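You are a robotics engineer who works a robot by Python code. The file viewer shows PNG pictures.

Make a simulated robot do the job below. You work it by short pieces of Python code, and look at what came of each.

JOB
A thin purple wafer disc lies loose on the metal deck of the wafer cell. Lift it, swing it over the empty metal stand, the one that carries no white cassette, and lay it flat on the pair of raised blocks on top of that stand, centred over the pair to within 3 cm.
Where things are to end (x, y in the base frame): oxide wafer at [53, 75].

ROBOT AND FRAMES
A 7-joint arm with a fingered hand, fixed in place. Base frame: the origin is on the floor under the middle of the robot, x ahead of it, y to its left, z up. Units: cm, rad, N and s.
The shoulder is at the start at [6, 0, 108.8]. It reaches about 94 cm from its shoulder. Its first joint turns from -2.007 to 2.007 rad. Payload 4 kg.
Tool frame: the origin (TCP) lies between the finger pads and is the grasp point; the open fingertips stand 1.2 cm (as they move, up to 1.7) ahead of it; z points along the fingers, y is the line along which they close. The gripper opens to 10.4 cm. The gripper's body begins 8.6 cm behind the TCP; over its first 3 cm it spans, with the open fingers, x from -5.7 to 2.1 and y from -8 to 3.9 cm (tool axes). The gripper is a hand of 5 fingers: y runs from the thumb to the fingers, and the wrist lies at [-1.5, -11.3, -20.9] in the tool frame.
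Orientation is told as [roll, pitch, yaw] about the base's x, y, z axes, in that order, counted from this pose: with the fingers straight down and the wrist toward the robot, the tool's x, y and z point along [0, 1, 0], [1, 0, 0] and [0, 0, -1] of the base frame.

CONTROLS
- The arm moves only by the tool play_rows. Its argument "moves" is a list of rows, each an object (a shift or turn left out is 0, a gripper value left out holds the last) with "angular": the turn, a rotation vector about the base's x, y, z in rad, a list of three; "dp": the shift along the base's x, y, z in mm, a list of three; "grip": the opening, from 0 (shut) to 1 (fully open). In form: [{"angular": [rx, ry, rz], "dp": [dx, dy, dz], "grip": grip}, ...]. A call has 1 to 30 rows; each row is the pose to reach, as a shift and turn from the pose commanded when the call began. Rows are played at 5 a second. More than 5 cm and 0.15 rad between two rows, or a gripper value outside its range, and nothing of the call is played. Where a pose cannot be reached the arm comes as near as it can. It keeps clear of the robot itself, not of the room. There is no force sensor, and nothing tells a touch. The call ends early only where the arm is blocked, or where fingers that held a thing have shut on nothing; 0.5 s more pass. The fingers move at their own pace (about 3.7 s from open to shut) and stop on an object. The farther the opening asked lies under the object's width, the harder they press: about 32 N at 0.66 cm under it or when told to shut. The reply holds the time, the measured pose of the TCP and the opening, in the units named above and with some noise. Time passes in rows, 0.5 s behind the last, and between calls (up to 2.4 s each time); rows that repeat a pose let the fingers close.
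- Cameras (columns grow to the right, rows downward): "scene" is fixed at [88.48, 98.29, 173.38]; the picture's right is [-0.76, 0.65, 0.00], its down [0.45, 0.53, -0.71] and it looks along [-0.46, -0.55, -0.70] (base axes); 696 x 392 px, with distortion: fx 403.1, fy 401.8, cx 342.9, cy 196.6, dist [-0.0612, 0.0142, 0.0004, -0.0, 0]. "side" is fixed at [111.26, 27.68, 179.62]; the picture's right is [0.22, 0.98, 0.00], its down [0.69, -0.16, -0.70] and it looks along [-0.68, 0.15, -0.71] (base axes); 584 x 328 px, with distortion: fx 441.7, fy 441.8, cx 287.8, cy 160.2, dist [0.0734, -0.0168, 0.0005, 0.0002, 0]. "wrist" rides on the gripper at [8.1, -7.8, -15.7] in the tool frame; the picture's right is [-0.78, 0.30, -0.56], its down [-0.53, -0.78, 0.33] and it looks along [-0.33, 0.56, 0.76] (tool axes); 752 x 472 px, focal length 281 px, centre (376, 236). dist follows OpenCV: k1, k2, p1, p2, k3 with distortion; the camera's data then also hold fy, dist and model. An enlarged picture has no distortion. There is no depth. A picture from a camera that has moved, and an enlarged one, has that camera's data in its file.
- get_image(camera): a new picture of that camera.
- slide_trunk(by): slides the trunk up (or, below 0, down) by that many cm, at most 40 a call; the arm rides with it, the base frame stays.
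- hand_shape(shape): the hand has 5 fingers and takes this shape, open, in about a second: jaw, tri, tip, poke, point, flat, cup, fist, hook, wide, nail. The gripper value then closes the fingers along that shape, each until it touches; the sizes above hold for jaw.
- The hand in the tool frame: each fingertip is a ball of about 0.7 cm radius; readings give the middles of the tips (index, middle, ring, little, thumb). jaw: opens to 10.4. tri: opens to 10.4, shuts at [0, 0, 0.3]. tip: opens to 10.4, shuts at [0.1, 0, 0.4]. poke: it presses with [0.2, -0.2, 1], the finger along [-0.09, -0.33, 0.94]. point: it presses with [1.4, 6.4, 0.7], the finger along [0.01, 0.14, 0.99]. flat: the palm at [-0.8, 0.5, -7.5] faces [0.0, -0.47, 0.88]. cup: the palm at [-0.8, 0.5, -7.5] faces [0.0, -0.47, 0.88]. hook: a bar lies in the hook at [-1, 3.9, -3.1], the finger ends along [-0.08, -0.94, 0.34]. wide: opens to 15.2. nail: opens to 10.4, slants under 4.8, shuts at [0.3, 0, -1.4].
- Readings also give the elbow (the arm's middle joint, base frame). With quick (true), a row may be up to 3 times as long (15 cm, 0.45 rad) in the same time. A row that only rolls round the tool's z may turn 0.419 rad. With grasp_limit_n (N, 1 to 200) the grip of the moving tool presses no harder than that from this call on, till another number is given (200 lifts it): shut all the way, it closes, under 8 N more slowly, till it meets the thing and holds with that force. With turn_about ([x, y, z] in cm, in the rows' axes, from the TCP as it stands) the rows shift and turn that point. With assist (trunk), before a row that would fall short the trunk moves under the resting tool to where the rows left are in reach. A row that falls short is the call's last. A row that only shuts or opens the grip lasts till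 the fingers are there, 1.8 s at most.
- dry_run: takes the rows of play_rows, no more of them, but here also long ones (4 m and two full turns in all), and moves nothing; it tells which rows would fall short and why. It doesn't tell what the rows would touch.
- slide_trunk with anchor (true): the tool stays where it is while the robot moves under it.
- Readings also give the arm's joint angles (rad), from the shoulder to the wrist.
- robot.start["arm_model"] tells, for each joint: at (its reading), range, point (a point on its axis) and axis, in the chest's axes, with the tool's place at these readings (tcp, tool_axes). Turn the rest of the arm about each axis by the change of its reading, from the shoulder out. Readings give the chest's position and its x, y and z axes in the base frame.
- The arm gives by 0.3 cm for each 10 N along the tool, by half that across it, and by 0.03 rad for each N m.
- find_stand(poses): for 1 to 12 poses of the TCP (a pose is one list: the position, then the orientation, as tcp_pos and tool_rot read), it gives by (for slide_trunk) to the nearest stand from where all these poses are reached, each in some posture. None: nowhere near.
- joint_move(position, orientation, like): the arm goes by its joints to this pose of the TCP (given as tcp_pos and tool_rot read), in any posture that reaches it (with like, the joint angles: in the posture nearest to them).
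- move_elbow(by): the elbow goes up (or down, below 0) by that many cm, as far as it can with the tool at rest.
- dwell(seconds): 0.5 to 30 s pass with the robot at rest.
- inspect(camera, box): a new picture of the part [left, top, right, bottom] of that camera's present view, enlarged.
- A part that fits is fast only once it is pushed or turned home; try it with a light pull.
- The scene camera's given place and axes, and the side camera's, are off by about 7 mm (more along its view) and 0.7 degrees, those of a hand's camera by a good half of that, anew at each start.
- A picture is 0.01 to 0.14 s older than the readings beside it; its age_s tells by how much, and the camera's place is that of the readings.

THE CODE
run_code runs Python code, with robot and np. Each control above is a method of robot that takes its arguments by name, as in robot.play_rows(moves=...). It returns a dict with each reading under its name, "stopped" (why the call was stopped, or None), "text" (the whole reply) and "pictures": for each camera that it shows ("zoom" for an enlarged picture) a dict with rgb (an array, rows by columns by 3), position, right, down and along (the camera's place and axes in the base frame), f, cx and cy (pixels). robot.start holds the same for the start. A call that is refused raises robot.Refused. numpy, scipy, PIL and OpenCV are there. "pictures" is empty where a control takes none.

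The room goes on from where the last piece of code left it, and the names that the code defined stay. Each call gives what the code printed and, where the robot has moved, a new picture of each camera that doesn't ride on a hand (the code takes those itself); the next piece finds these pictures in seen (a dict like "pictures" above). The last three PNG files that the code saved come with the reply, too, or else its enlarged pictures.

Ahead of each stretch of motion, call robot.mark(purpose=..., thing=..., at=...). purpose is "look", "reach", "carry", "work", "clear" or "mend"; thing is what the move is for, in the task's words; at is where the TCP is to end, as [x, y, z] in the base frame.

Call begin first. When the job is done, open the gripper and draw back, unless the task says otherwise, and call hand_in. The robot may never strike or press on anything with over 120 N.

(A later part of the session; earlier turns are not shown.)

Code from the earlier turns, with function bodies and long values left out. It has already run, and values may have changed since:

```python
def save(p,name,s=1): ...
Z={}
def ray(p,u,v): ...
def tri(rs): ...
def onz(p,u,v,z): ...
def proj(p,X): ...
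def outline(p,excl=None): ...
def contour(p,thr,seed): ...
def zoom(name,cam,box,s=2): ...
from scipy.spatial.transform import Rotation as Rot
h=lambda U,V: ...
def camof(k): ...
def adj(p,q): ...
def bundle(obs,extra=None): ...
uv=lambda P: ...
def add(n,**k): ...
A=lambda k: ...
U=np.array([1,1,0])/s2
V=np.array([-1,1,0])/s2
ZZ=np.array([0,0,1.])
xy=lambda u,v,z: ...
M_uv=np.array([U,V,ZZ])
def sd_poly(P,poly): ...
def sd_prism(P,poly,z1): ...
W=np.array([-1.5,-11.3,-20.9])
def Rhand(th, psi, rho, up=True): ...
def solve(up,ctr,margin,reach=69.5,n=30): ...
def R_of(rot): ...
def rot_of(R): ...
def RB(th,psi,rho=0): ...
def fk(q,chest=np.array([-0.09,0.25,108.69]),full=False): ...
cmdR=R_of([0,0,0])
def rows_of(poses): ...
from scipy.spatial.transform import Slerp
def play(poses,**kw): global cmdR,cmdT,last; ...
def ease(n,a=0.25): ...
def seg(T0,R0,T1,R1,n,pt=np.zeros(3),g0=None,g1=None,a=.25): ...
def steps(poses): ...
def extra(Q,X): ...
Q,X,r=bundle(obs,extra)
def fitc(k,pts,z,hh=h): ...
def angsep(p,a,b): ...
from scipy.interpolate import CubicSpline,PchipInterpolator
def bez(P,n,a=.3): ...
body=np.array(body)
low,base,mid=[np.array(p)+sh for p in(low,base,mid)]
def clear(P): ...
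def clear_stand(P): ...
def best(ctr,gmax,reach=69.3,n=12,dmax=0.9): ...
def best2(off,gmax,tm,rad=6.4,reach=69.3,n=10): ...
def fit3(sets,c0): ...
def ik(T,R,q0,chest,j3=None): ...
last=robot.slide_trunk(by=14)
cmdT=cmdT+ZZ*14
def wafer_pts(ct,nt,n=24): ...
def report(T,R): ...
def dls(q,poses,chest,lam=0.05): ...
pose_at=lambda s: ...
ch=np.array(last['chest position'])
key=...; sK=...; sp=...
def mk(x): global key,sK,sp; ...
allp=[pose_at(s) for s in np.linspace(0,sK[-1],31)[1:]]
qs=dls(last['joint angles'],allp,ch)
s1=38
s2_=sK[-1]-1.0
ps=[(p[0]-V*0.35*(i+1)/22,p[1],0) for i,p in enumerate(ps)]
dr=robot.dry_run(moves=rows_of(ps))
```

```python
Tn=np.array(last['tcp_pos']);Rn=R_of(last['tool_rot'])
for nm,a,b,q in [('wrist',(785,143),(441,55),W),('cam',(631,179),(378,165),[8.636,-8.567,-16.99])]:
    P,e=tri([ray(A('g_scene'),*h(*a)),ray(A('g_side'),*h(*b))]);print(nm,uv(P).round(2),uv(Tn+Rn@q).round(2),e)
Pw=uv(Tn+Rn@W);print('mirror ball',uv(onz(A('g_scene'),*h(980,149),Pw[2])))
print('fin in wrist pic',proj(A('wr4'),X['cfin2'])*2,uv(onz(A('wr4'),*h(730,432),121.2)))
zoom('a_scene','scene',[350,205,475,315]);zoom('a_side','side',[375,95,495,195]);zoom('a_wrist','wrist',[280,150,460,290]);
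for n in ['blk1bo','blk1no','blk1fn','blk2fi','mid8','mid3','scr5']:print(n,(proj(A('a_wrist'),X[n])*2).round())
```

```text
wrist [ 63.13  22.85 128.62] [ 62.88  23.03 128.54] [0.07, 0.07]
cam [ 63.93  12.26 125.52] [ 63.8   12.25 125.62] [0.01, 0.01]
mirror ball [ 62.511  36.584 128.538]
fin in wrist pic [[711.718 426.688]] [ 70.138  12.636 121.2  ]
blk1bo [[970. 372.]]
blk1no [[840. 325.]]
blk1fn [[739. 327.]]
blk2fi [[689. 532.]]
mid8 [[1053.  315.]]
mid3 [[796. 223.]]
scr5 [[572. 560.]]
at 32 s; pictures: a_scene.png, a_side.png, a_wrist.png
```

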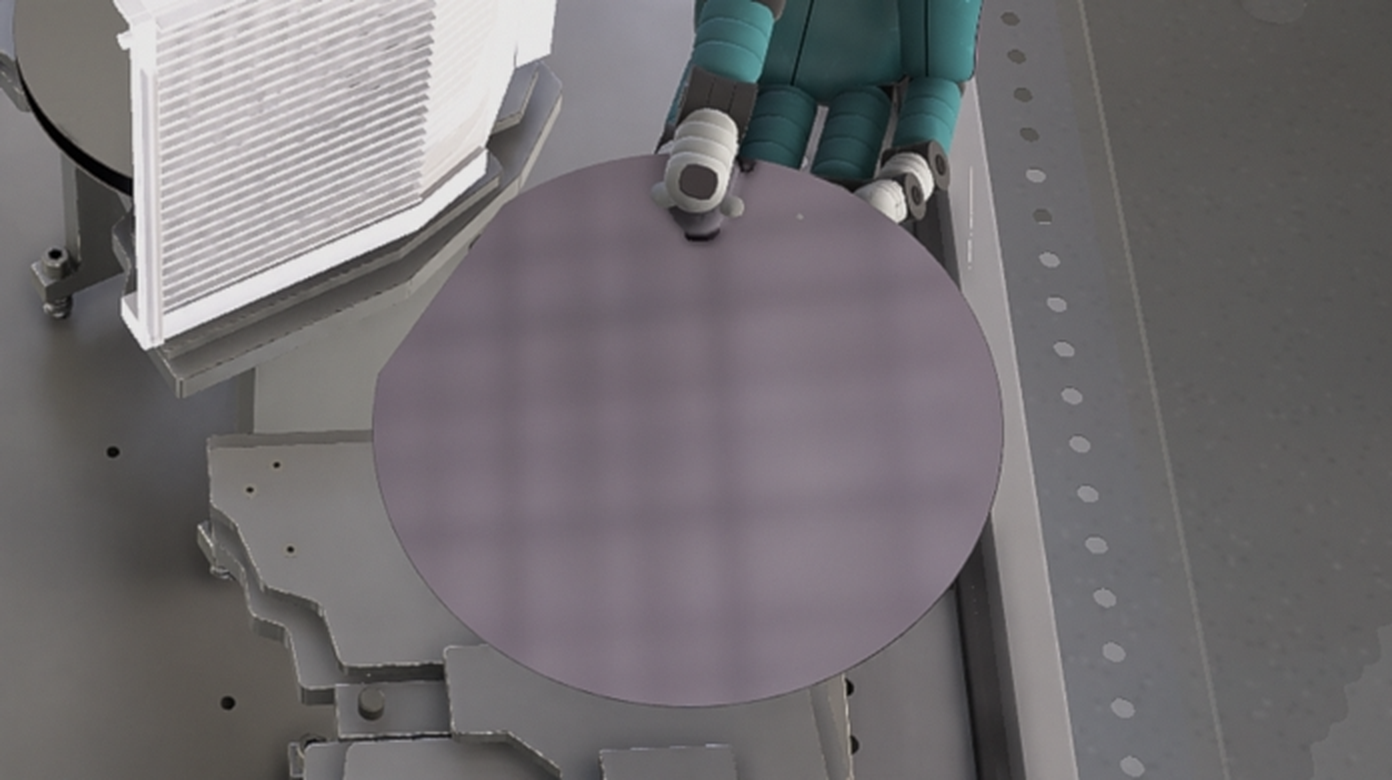

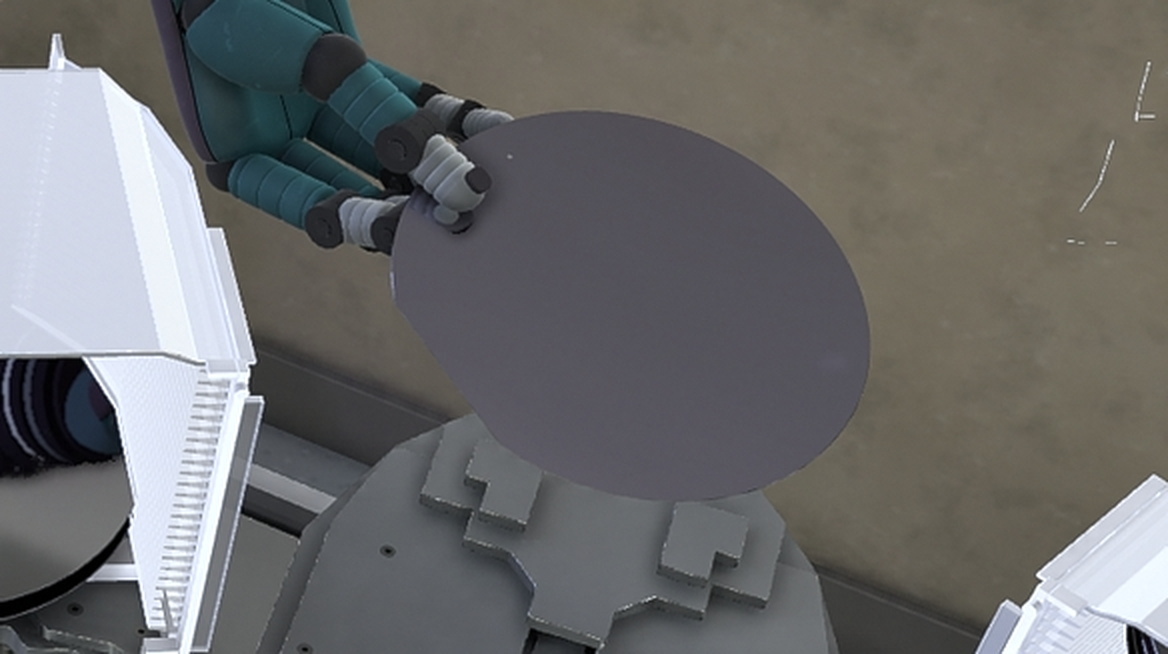

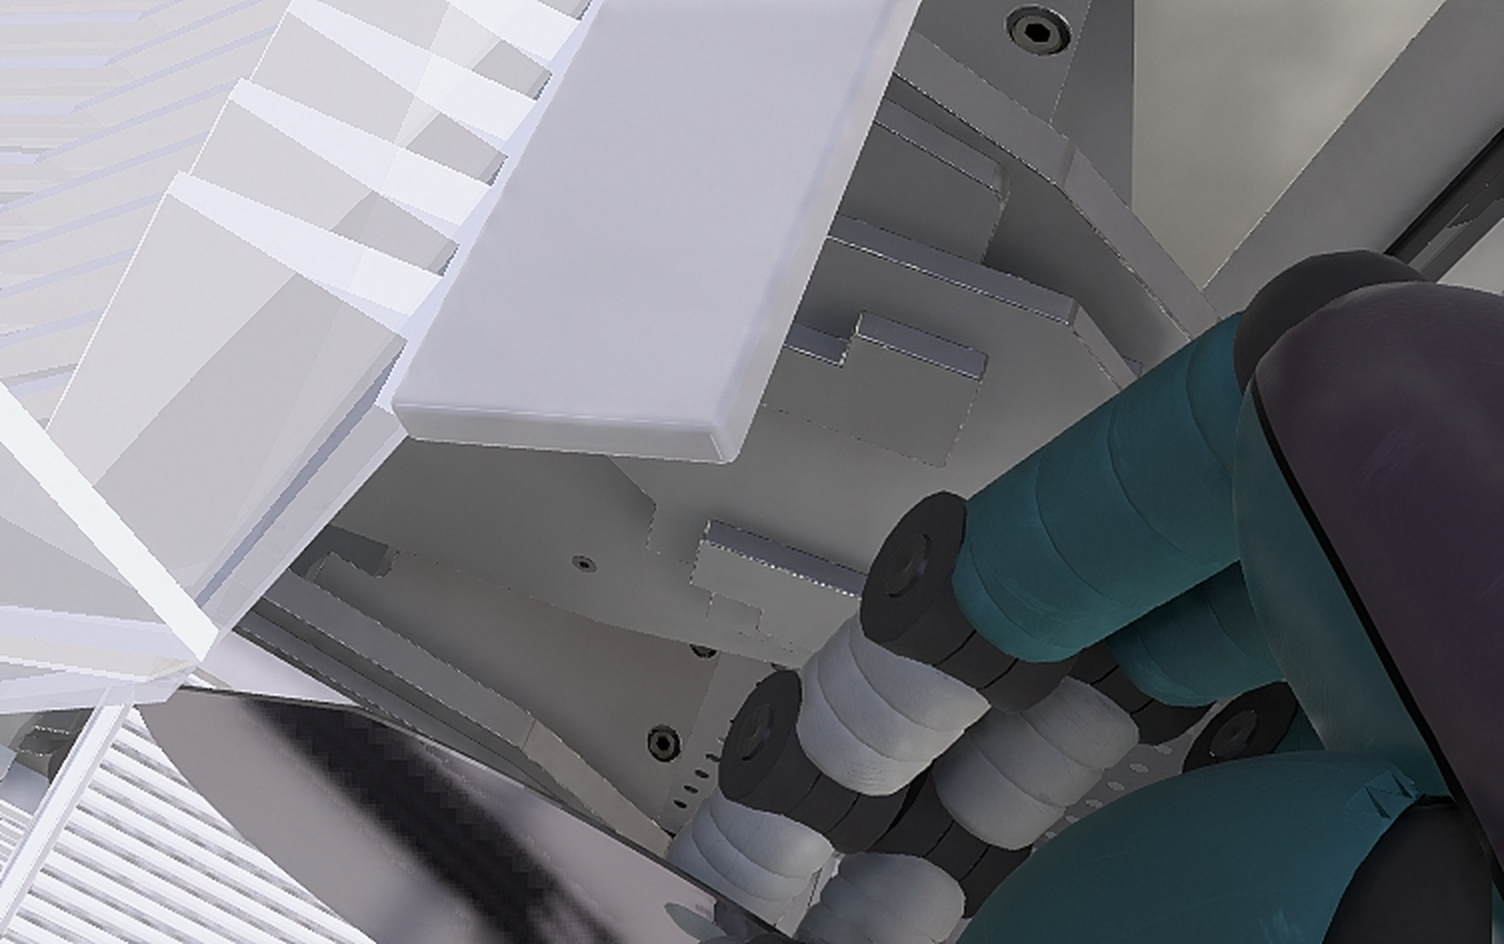

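```python
ct,nt=fit3({'a_scene':[(379,372),(373,430),(470,629),(690,707),(900,636),(1004,430),(950,277),(850,190),(650,155),(502,207)],'a_side':[(590,111),(790,190),(870,340),(800,470),(680,500),(496,437),(396,301),(392,260),(512,120)],'a_wrist':[(150,725),(250,840),(375,942),(365,708),(550,795),(770,930)]},xy(89.4,15,117))
for nm,z,pts in [('low',106.72,[(878,122),(1000,192),(985,262)]),('base',106.15,[(893,72),(1055,182),(1188,338)]),('mid',107.17,[(830,237),(1070,324),(1122,388)]),('blk',107.66,[(981,379),(858,338),(705,541)])]:
    print(nm,[uv(onz(A('a_wrist'),*h(*q),z)).round(2)[:2] for q in pts])
print(low,base)
tp=np.c_[np.array(last['fingertips'][:4]),[.72,.72,.7,.65]]
def evalp(T,R):
    c=uv(T+R@np.array([ct[0],0,np.hypot(ct[2]-.3,ct[1])+.3]))
    rp=report(T,R)['hand']
    P=(T+tp[:,:3]@R.T)@M_uv.T
    return c[:2].round(2),'off',np.linalg.norm(c[:2]-[90.8,15.3]).round(2),np.linalg.norm(c[:2]-uv([53,75,0])[:2]).round(2),rp['cas1'],rp['glass'],(clear_stand(P)-tp[:,3]).round(2),(clear_stand(P-[0,0,.6])-tp[:,3]).round(2)
for u_,v_,ps_ in [(82.6,16.3,-17),(82.4,16.0,-17),(82.8,17,-14),(82.6,16.8,-15),(83,17.3,-14),(83.2,17.6,-13),(82.3,15.5,-18)]:
    print(u_,v_,ps_,*evalp(xy(u_,v_,107.7),RB(-2,ps_,2)))
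```

```text
centre [ 52.6   73.88 116.98] uv [ 89.44  15.04 116.98] tilt deg (u,v) [  8.  -10.1] rms 0.05 tool c [-1.18  1.27  6.38] n [ 0.093 -0.972  0.216]
low [array([83.29, 13.64]), array([83.51, 15.51]), array([84.87, 15.85])]
base [array([82.94, 13.56]), array([83.49, 16.17]), array([85.17, 19.06])]
mid [array([85.23, 13.74]), array([84.79, 17.24]), array([85.57, 18.43])]
blk [array([86.08, 16.54]), array([86.39, 14.72]), array([93.24, 14.2 ])]
[[ 84.02   3.02]
 [ 83.02  10.92]
 [ 83.52  15.37]
 [ 97.92  17.32]
 [ 99.62  13.12]
 [100.62   5.22]] [[ 83.22   2.92]
 [ 82.22  10.62]
 [ 83.32  15.72]
 [ 85.37  19.42]
 [ 94.92  20.72]
 [ 97.92  17.72]
 [100.42  13.02]
 [101.42   5.32]]
82.6 16.3 -17 [89.17 15.53] off 1.65 1.34 1.9 1.8 [0.2  0.76 1.2  2.64] [-0.05  0.32  0.85  2.44]
82.4 16.0 -17 [88.97 15.23] off 1.83 1.58 1.8 2.1 [0.32 0.77 1.22 2.67] [0.06 0.34 0.88 2.47]
82.8 17 -14 [89.4  16.57] off 1.89 1.5 1.4 2.2 [0.47 0.9  1.44 3.  ] [0.   0.51 1.13 2.82]
82.6 16.8 -15 [89.19 16.25] off 1.87 1.49 1.7 2.0 [0.44 0.93 1.46 2.99] [0.07 0.56 1.16 2.81]
83 17.3 -14 [89.6  16.87] off 1.98 1.6 1.6 1.9 [0.45 0.88 1.42 3.04] [-0.02  0.49  1.11  2.86]
83.2 17.6 -13 [89.81 17.29] off 2.22 1.87 1.4 1.9 [0.44 0.87 1.43 3.15] [-0.05  0.48  1.13  2.98]
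82.3 15.5 -18 [88.85 14.61] off 2.06 1.91 1.7 2.3 [0.37 0.68 1.08 2.47] [0.06 0.21 0.7  2.25]
at 32 s; pictures: none, as the robot has not moved
```

```python
R3=RB(-2,-16.3,1);T3=xy(82.63,16.35,107.85);print(*evalp(T3,R3))
T0=cmdT.copy();sl=Slerp([0,1],Rot.from_matrix([cmdR,R3]))
zs=[117.6,116.7,115.5,114.2,112.9,111.7,110.7,110.0,109.5,109.1,108.75,108.45,108.2,108.0,107.85]
ps=[]
for i,z in enumerate(zs):
    s=min(1,(i+1)/5);T=T0*(1-s)+T3*s;T[2]=z;ps.append((T,sl(s).as_matrix(),0))
print(steps(ps),[min(report(p[0],p[1])['hand'][k] for p in ps) for k in('cas1','glass','stand')])
robot.mark(purpose='carry',thing='purple wafer',at=T3.round(1).tolist())
play(ps)
zoom('a_scene','scene',[340,235,465,340]);zoom('a_side','side',[365,120,485,215]);zoom('a_wrist','wrist',[250,190,480,360]);
```

```text
[89.21 15.66] off 1.63 1.31 1.8 1.8 [0.28 0.86 1.29 2.71] [0.05 0.41 0.93 2.5 ]
(np.float64(1.3053590317374577), 0.00425384894224652) [1.7, 1.8, 0.1]
time_s: 35.7
tcp_pos: [46.95, 69.91, 107.8]
tool_rot: [-2.572, 1.536, 1.072]
finger_gap: 0.02
shape: jaw
fingertips: [[0.59, 0.58, 0.22], [-1.13, 0.39, 0.3], [-2.84, 0.34, 0.12], [-4.26, 0.27, -1.22], [0.06, -0.65, 0.25]]
joint angles: [-1.36, 1.251, -0.337, 0.808, 2.391, -0.52, 1.431]
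elbow: [12.99, 32.78, 133.71]
joints allow a turn about the tool's z of: [0.873, -0.698]
trunk travel left (down, up): [-80.8, 18.2]
chest position: [0.15, 0.36, 122.8]
chest axes: [[1.0, 0.0, -0.0008], [0.0, 1.0, -0.003], [0.0008, 0.003, 1.0]]
stopped None cmd [ 46.87  69.99 107.85] uv [ 82.63  16.24 107.8 ] err [ 0.08 -0.08 -0.05] [-0.002  0.006  0.001]
at 36 s; pictures: scene, side, a_scene.png, a_side.png, a_wrist.png
```

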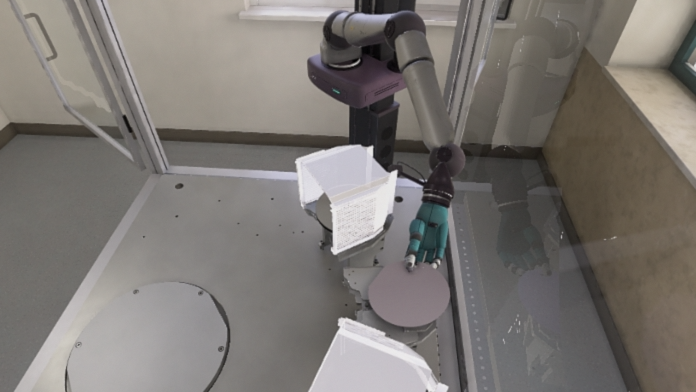

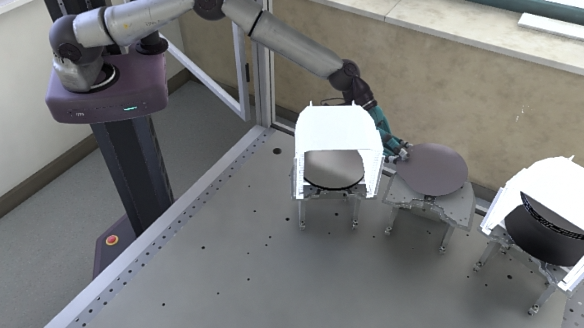

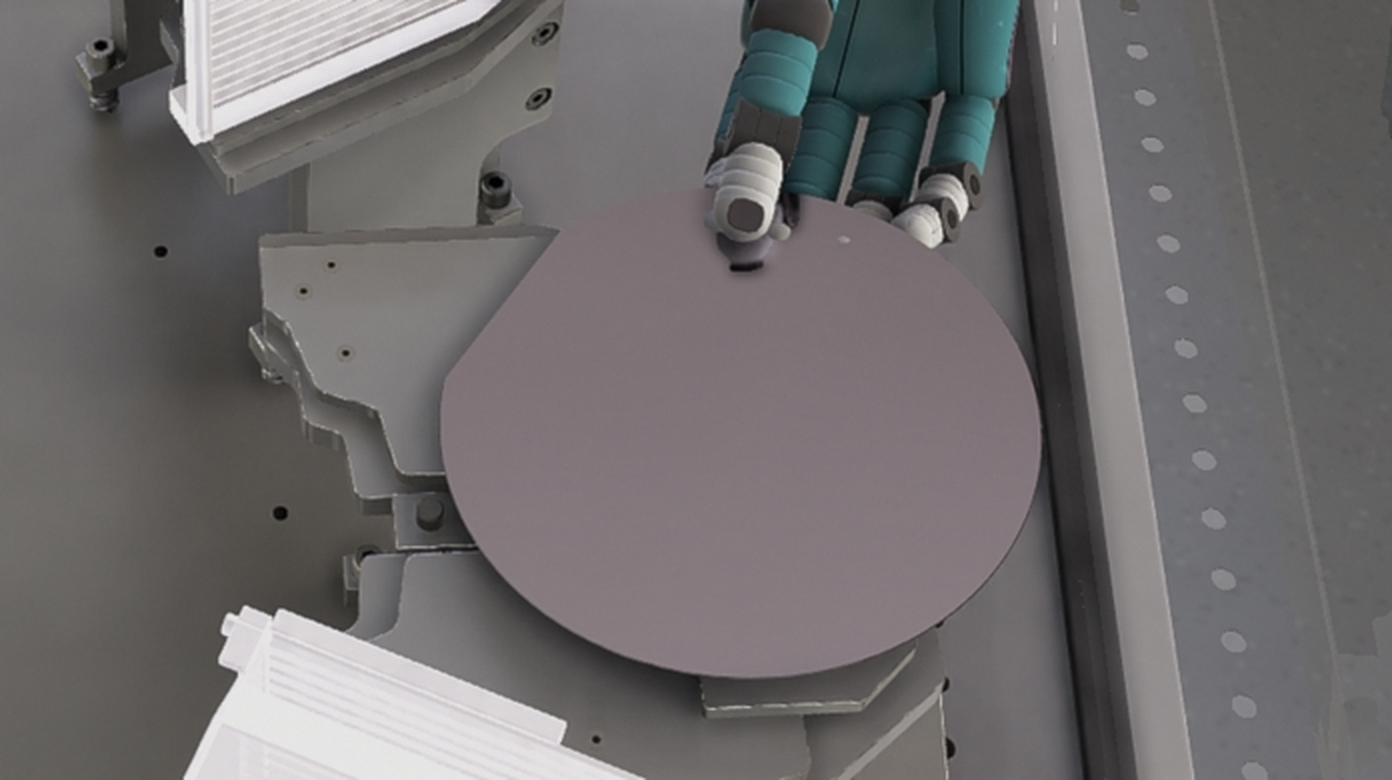

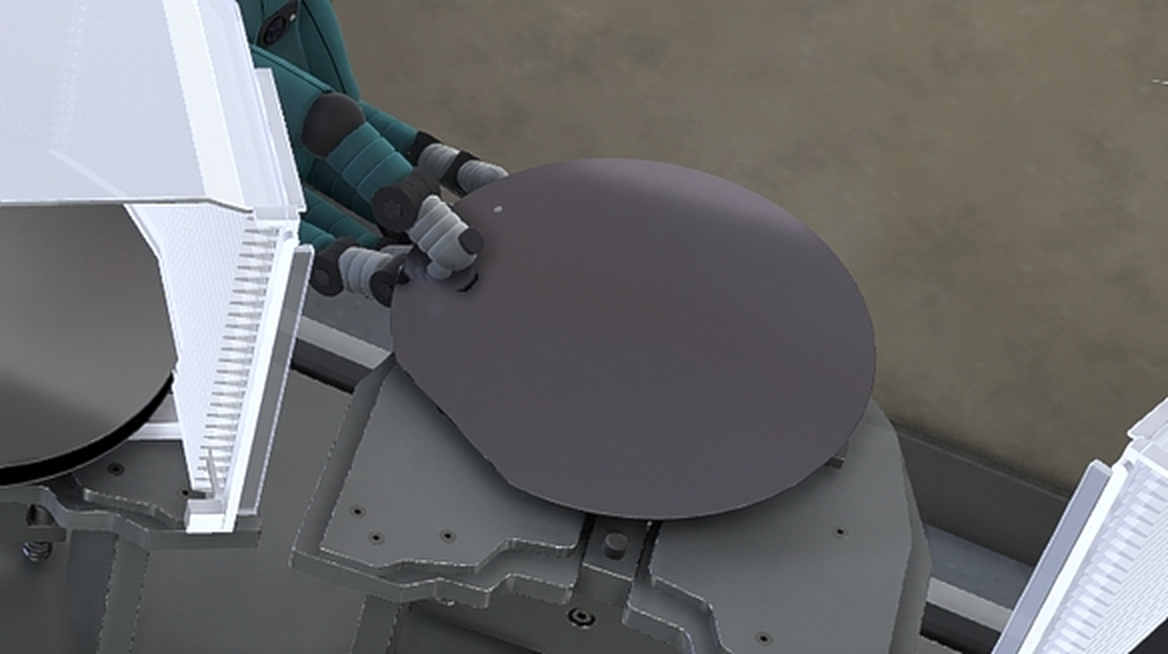

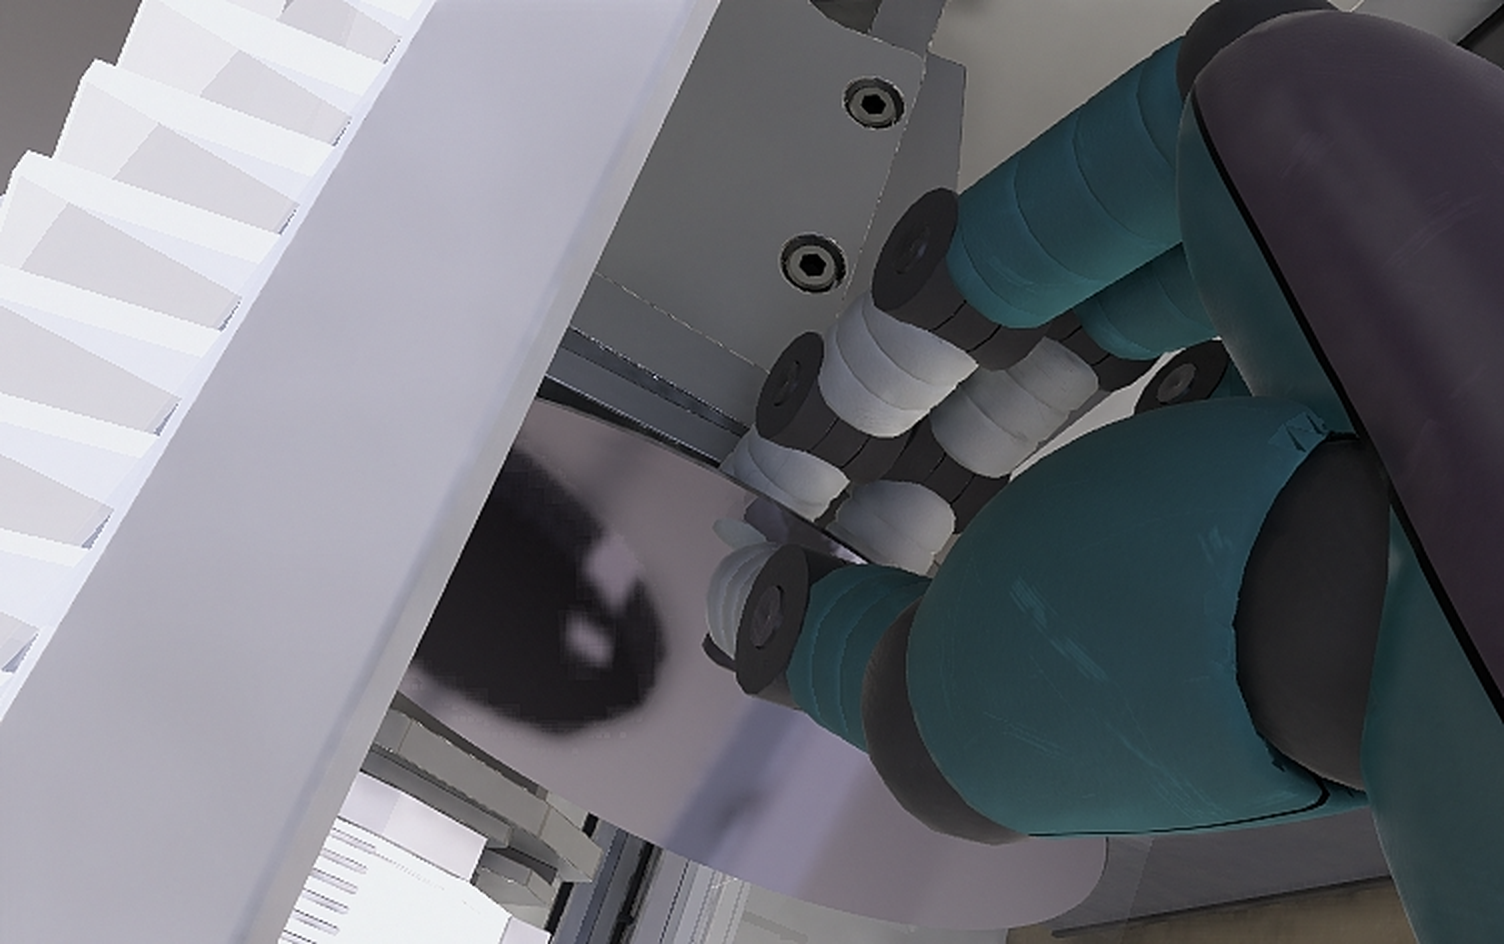

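```python
ct,nt=fit3({'a_scene':[(446,378),(440,425),(520,592),(760,678),(940,624),(1043,435),(990,297),(890,224),(700,189),(560,231)],'a_side':[(615,158),(790,215),(876,355),(820,469),(660,519),(509,483),(397,355),(390,315),(505,176)],'a_wrist':[(535,398),(715,463),(860,558),(400,692),(600,818),(800,893),(1000,930),(1107,855)]},xy(89.4,15,108))
print(onz(A('a_scene'),*h(331,264),106.71),X['scr1'])
```

```text
centre [ 52.04  74.13 108.16] uv [ 89.22  15.62 108.16] tilt deg (u,v) [-3.8 -7.2] rms 0.036 tool c [-1.25 -0.14  6.5 ] n [ 0.119 -0.993  0.   ]
[ 56.159  63.316 106.71 ] [ 56.179  63.332 106.714]
at 36 s; pictures: none, as the robot has not moved
```

```python
T0=cmdT.copy()
ps=[(T0,R3,.12)]+[(T0-U*d,R3,g) for d,g in[(.2,.16),(.6,.2),(1.2,.23),(2.0,.23),(2.8,.23),(3.4,.23),(3.7,.23)]]
print([min(report(p[0],p[1])['hand'][k] for p in ps) for k in('cas1','glass','stand')])
P=(ps[-1][0]+(body[:,:3]+[0,.8,0])@R3.T)@M_uv.T;print((clear(P)['st1']-body[:,3]).min())
robot.mark(purpose='clear',thing='purple wafer',at=ps[-1][0].round(1).tolist())
play(ps)
zoom('a_scene','scene',[340,235,465,340]);zoom('a_side','side',[365,120,485,215]);zoom('a_wrist','wrist',[250,190,480,360]);
```

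```text
[1.8, 1.8, 0.1]
3.2875617586135686
time_s: 38.3
tcp_pos: [44.29, 67.38, 107.87]
tool_rot: [-2.548, 1.533, 1.094]
finger_gap: 2.26
shape: jaw
fingertips: [[0.67, 1.93, 0.43], [-1.07, 1.88, 0.44], [-2.9, 1.86, 0.07], [-4.24, 2.05, -1.21], [0.02, -2.03, 0.33]]
joint angles: [-1.457, 1.164, -0.422, 1.025, 2.339, -0.442, 1.573]
elbow: [9.61, 32.01, 136.77]
joints allow a turn about the tool's z of: [0.873, -1.222]
trunk travel left (down, up): [-80.8, 18.2]
chest position: [0.13, 0.35, 122.8]
chest axes: [[1.0, 0.0, -0.0005], [0.0, 1.0, -0.0029], [0.0005, 0.0029, 1.0]]
stopped None cmd [ 44.25  67.37 107.85] uv [ 78.96  16.33 107.87] err [0.04 0.01 0.02] [ 0.002  0.005 -0.001]
at 38 s; pictures: scene, side, a_scene.png, a_side.png, a_wrist.png
```

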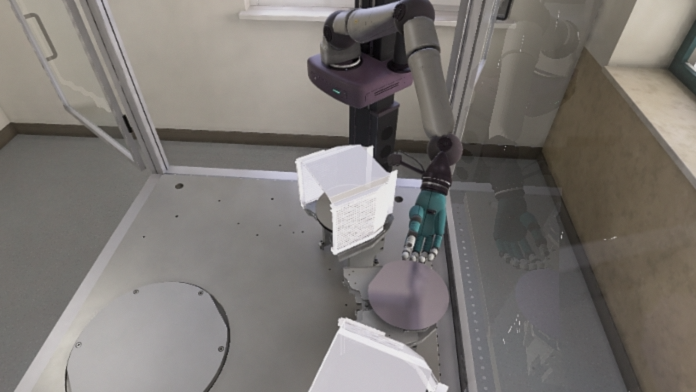

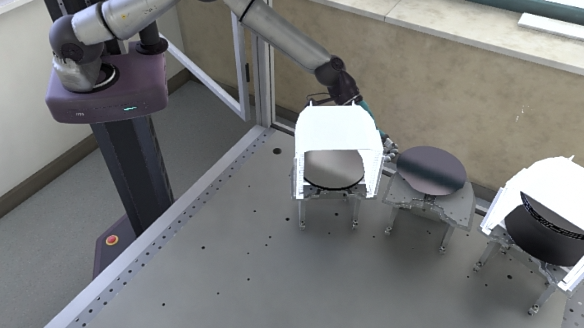

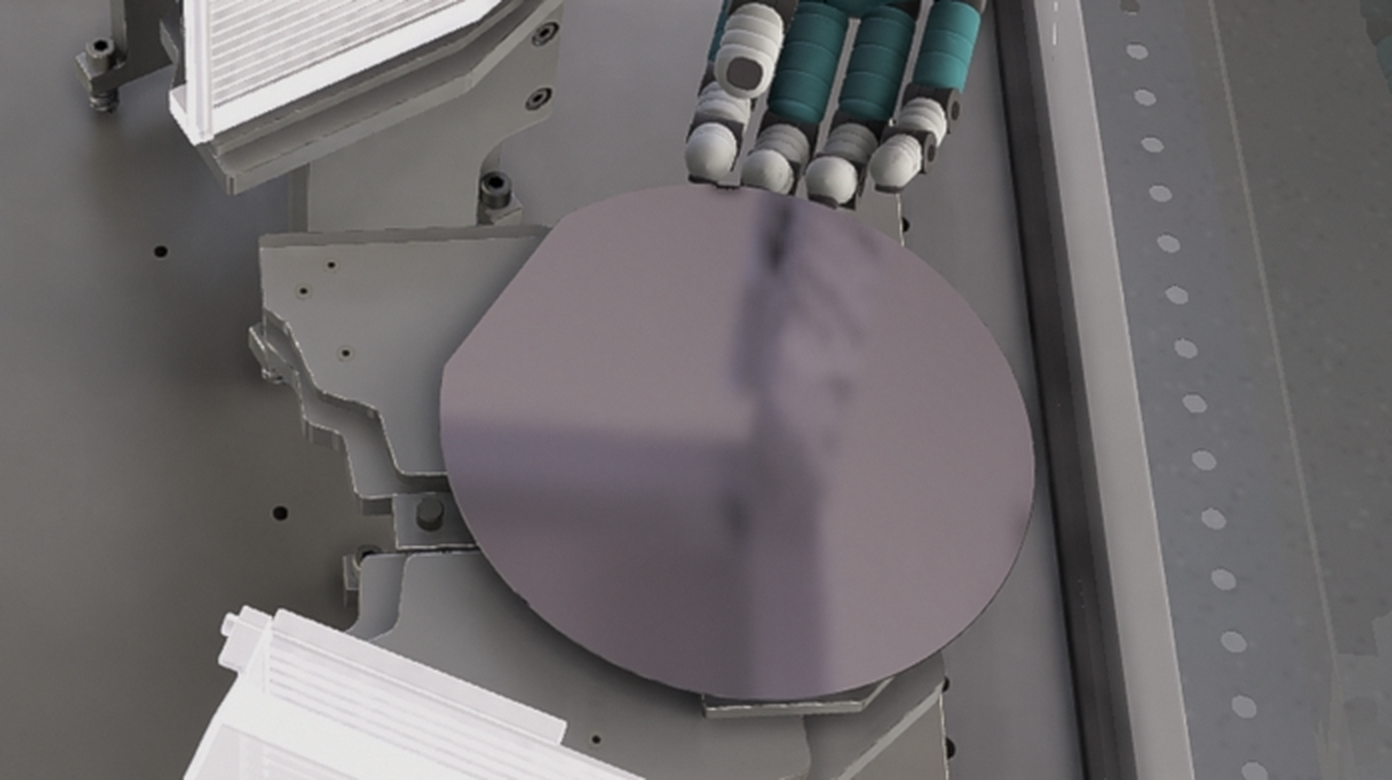

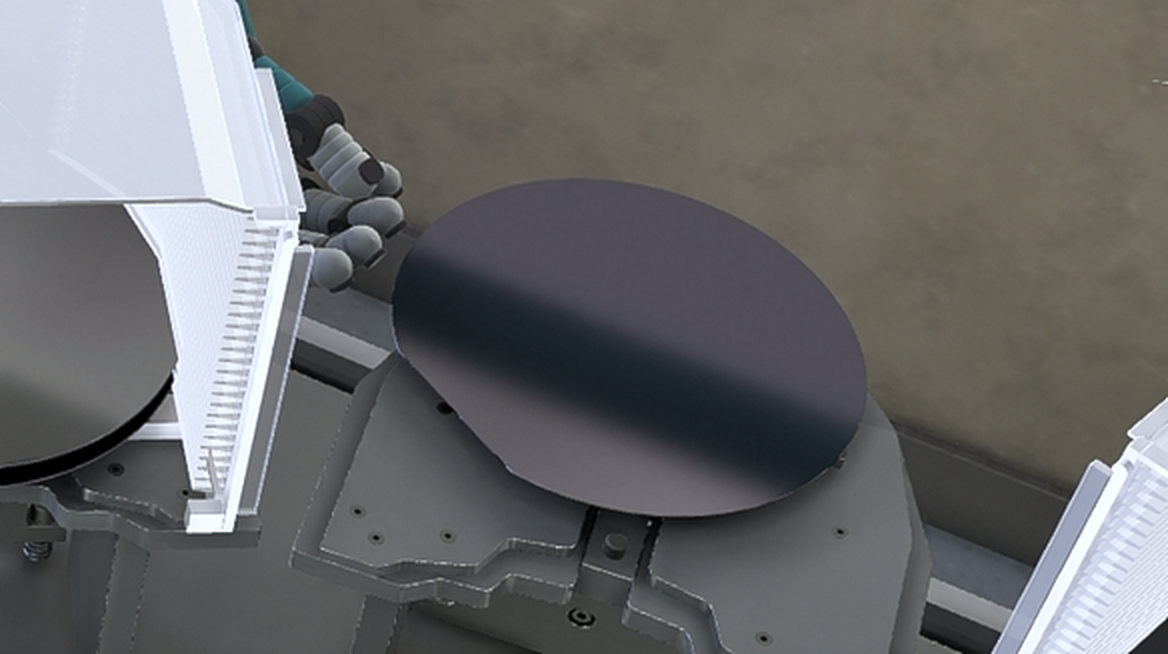

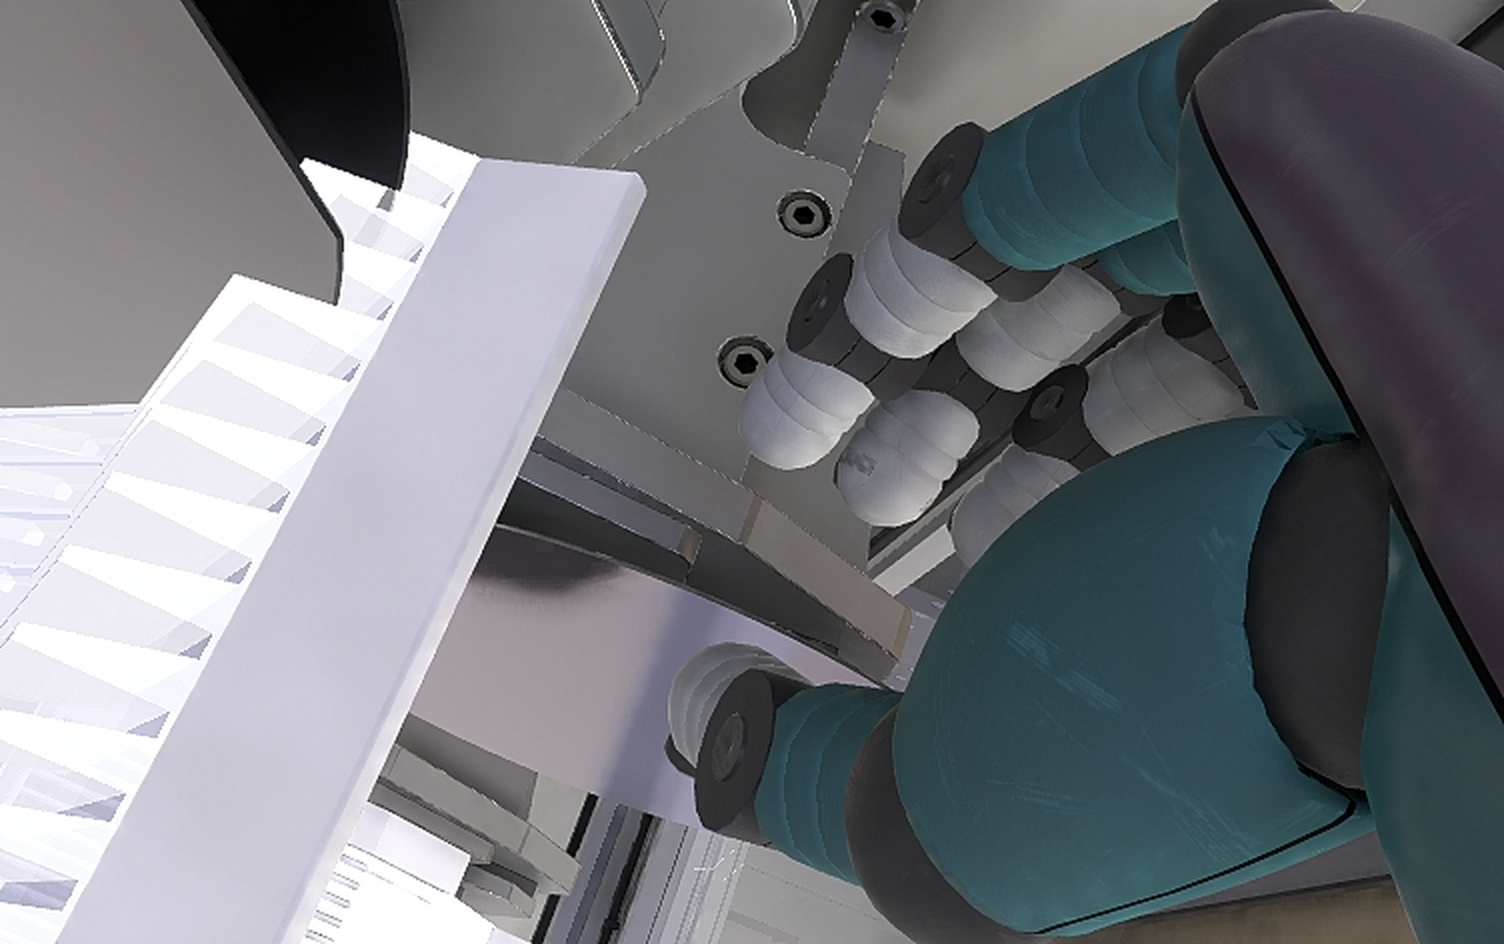

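```python
ct,nt=fit3({'a_scene':[(446,366),(440,420),(520,595),(775,699),(942,650),(1035,465),(980,320),(900,244),(700,184),(561,219)],'a_side':[(585,178),(780,245),(867,385),(820,474),(675,517),(508,471),(399,346),(392,305),(470,198)],'a_wrist':[(497,524),(685,587),(880,685),(410,713),(540,772),(690,826)]},xy(89.4,15,108))
Tn=np.array(last['tcp_pos']);Rn=R_of(last['tool_rot']);c=Tn+Rn@ct
pc=np.mean([X[k] for k in('blk1bo','blk1bi','blk1fi','blk1fn','blk2bo','blk2bi','blk2fi','blk2fn')],0)
print('pair centre',pc.round(2),'offset',np.linalg.norm((c-pc)[:2]).round(2),'to [53,75]',np.linalg.norm(c[:2]-[53,75]).round(2))
T0=cmdT.copy();n=18
P=bez([T0,T0+ZZ*12-U*2,xy(73,16.3,128),xy(66,12.5,133)],n)
ps=[(p,R3,min(1,.23+.052*(i+1))) for i,p in enumerate(P)]
def bodyg(g):
    y=g*5.2+.7
    ex=[[x,yy,z,.95] for x in(.9,-1.1,-2.9,-4.6) for yy,z in[(y,.4),(1.9+4.6*g,-.9),(3.3+2.6*g,-2.9)]]+[[0,-y,.3,.9],[.2,-2.2-3.3*g,-1.5,1]]
    return np.r_[body,ex]
for T,R,g in ps:
    B=bodyg(g);Pp=(T+B[:,:3]@R.T)@M_uv.T;cc=clear(Pp)
    dw=np.hypot(np.maximum(0,np.linalg.norm(Pp[:,:2]-uv(c)[:2],axis=1)-7.5),Pp[:,2]-c[2])-B[:,3]
    print(uv(T).round(1),round(g,2),{k:round(float((cc[k]-B[:,3]).min()),1) for k in('cas1','glass','st1')},round(dw.min(),1))
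qs=dls(last['joint angles'],ps,np.array(last['chest position']));print([uv(fk(q,ch,True)[2][3]).round(0) for q in qs[::4]],qs[-1].round(2))
print(steps(ps),robot.dry_run(moves=rows_of(ps))['text'])
```

```text
centre [ 52.06  74.14 107.77] uv [ 89.24  15.62 107.77] tilt deg (u,v) [ 0.1 -0.1] rms 0.026 tool c [-2.2   0.47 10.05] n [-0.02  -0.999  0.034]
pair centre [ 53.42  75.01 107.66] offset 1.62 to [53,75] 1.27
[ 78.9  16.3 108.1] 0.28 {'cas1': 3.5, 'glass': 1.8, 'st1': 3.3} 1.9
[ 78.7  16.3 108.9] 0.33 {'cas1': 3.5, 'glass': 1.8, 'st1': 3.2} 1.7
[ 78.5  16.3 110.2] 0.39 {'cas1': 3.4, 'glass': 1.8, 'st1': 3.2} 1.6
[ 78.1  16.3 111.9] 0.44 {'cas1': 3.3, 'glass': 1.8, 'st1': 3.5} 2.2
[ 77.6  16.3 114.1] 0.49 {'cas1': 3.3, 'glass': 1.9, 'st1': 4.2} 3.6
[ 76.9  16.3 116.5] 0.54 {'cas1': 3.2, 'glass': 1.9, 'st1': 5.3} 5.7
[ 76.2  16.2 118.8] 0.59 {'cas1': 3.3, 'glass': 2.0, 'st1': 6.8} 7.8
[ 75.3  16.  121. ] 0.65 {'cas1': 3.0, 'glass': 2.1, 'st1': 8.5} 9.8
[ 74.3  15.8 123. ] 0.7 {'cas1': 2.4, 'glass': 2.3, 'st1': 10.1} 11.8
[ 73.3  15.6 125. ] 0.75 {'cas1': 2.0, 'glass': 2.6, 'st1': 11.7} 13.7
[ 72.1  15.2 126.7] 0.8 {'cas1': 1.2, 'glass': 2.9, 'st1': 13.1} 15.5
[ 70.9  14.8 128.4] 0.85 {'cas1': 0.9, 'glass': 3.4, 'st1': 14.4} 17.2
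[ 69.5  14.2 129.9] 0.91 {'cas1': 1.8, 'glass': 3.9, 'st1': 15.7} 18.9
[ 68.3  13.7 131.1] 0.96 {'cas1': 2.6, 'glass': 4.5, 'st1': 16.6} 20.3
[ 67.3  13.2 132. ] 1 {'cas1': 3.3, 'glass': 5.0, 'st1': 17.3} 21.3
[ 66.6  12.8 132.6] 1 {'cas1': 3.8, 'glass': 5.4, 'st1': 17.9} 22.2
[ 66.2  12.6 132.9] 1 {'cas1': 4.1, 'glass': 5.6, 'st1': 18.2} 22.8
[ 66.   12.5 133. ] 1 {'cas1': 4.2, 'glass': 5.7, 'st1': 18.3} 22.9
[array([ 29.,  16., 137.]), array([ 28.,  14., 141.]), array([ 24.,  12., 147.]), array([ 19.,   9., 152.]), array([ 15.,   6., 154.])] [-1.57  0.45 -0.36  1.46  2.33 -0.67  1.31]
(np.float64(2.5477075468071897), 0.0) every row is in reach
fingertips at the last pose, as now bent (base frame): [[38.5, 55.1, 131.1], [37.7, 56.6, 131.2], [36.5, 57.9, 131.2], [34.8, 58.7, 131.0], [38.1, 55.5, 135.0]]
at 38 s; pictures: scene, side
```

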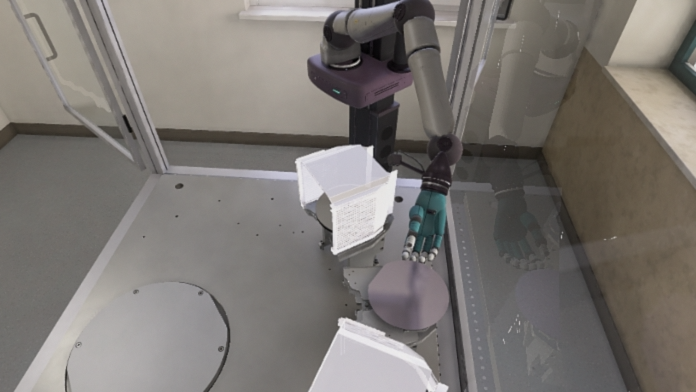

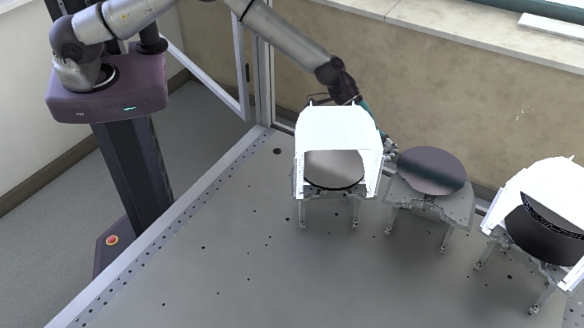

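```python
P=bez([T0,T0+ZZ*12-U*1.5,xy(77,16.5,129),xy(71,15,134)],18)
ps=[(p,R3,min(1,.23+.047*(i+1))) for i,p in enumerate(P)]
m=[]
for T,R,g in ps:
    B=bodyg(g);Pp=(T+B[:,:3]@R.T)@M_uv.T;cc=clear(Pp)
    dw=np.hypot(np.maximum(0,np.linalg.norm(Pp[:,:2]-uv(c)[:2],axis=1)-7.5),Pp[:,2]-c[2])-B[:,3]
    m.append([(cc[k]-B[:,3]).min() for k in('cas1','glass','st1')]+[dw.min()])
print(np.min(m,0));dr=robot.dry_run(moves=rows_of(ps));print(dr['text'])
if np.min(m)>1.4 and 'every row' in dr['text']:
    robot.mark(purpose='clear',thing='purple wafer',at=ps[-1][0].round(1).tolist())
    play(ps)
    zoom('a_scene','scene',[340,235,465,340]);zoom('a_side','side',[365,120,485,215]);zoom('z_side','side',[285,95,395,205])
```

```text
[3.063 1.822 3.206 1.46 ]
every row is in reach
fingertips at the last pose, as now bent (base frame): [[40.3, 60.4, 132.1], [39.5, 61.9, 132.2], [38.3, 63.2, 132.2], [36.5, 64.0, 132.0], [39.8, 60.8, 136.0]]
time_s: 42.3
tcp_pos: [39.63, 60.77, 133.98]
tool_rot: [-2.548, 1.533, 1.094]
finger_gap: 9.81
shape: jaw
fingertips: [[0.6, 5.56, 0.41], [-1.15, 5.87, 0.37], [-2.75, 5.92, -0.04], [-4.33, 5.71, -1.9], [0.05, -5.87, 0.16]]
joint angles: [-1.457, 0.586, -0.257, 1.206, 2.409, -0.749, 1.196]
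elbow: [8.14, 19.42, 151.81]
joints allow a turn about the tool's z of: [1.396, -3.316]
trunk travel left (down, up): [-80.8, 18.2]
chest position: [0.08, 0.2, 122.87]
chest axes: [[1.0, 0.0, -0.0004], [0.0, 1.0, -0.0024], [0.0004, 0.0024, 1.0]]
stopped None cmd [ 39.6   60.81 134.  ] uv [ 70.99  14.95 133.98] err [ 0.03 -0.04 -0.02] [ 0.002  0.005 -0.001]
at 42 s; pictures: scene, side, a_scene.png, a_side.png, z_side.png
```

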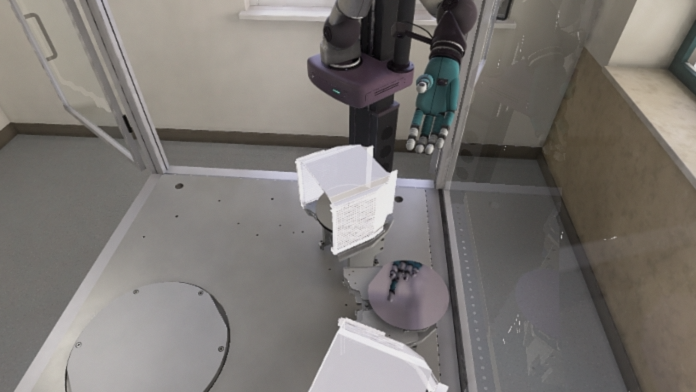

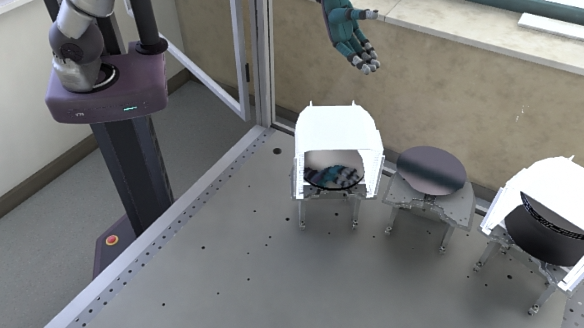

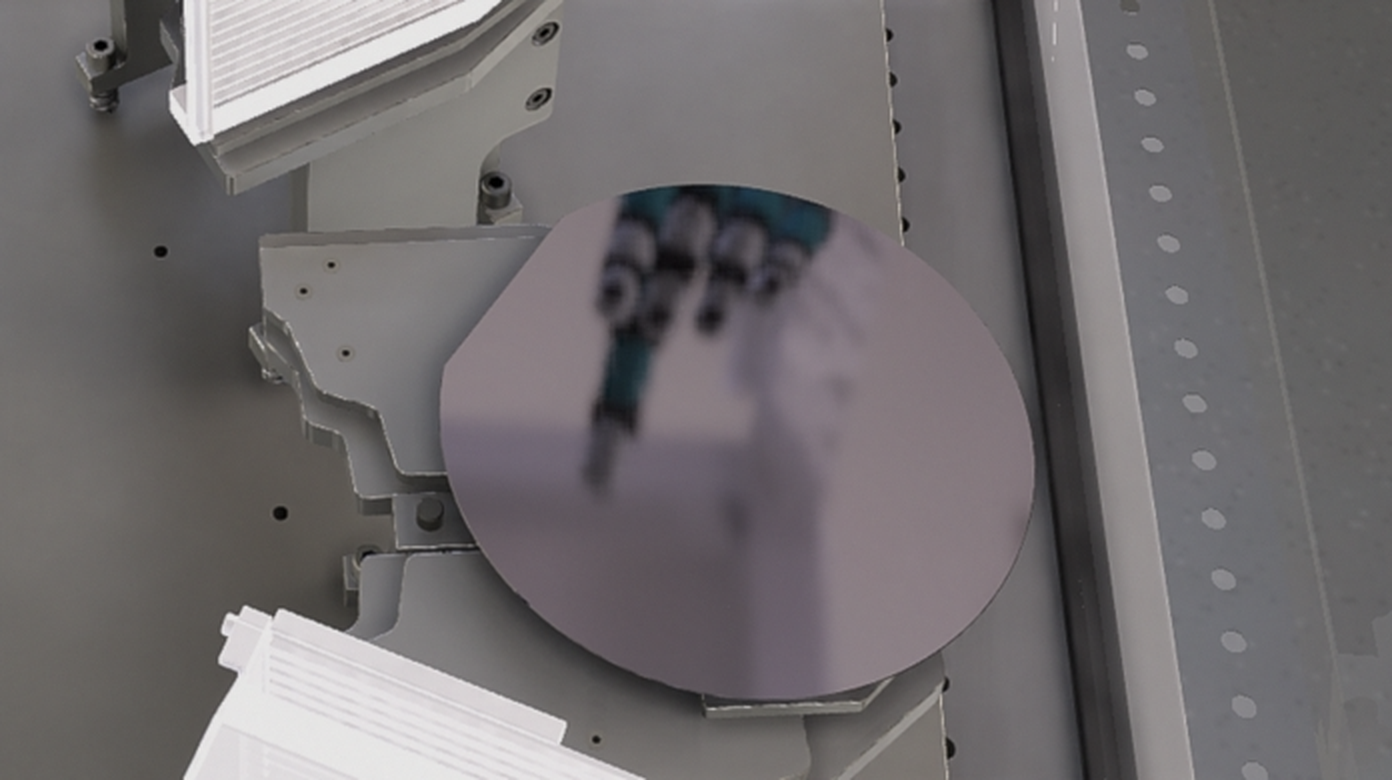

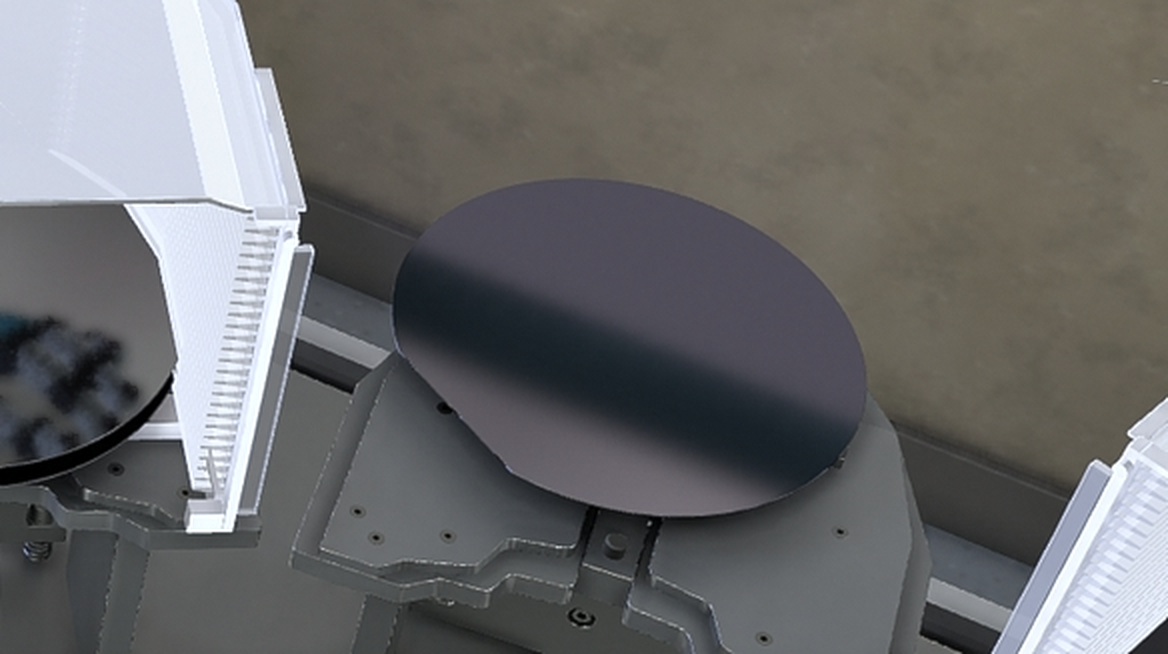

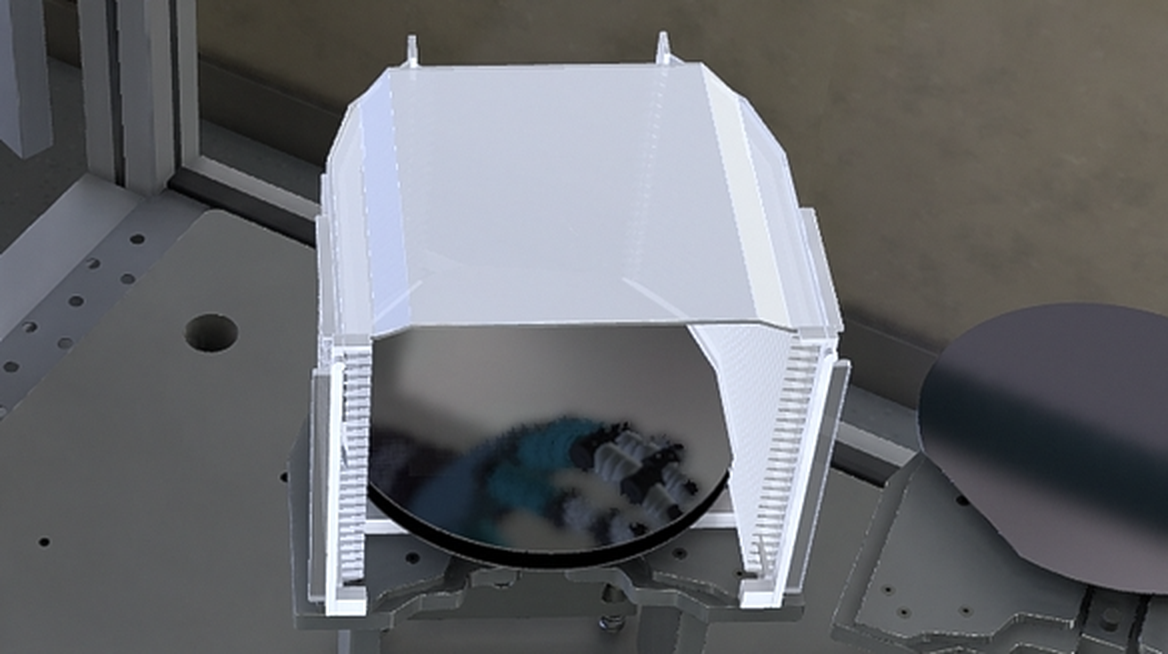

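Request:
hand_in()

```text
Handed in.
```

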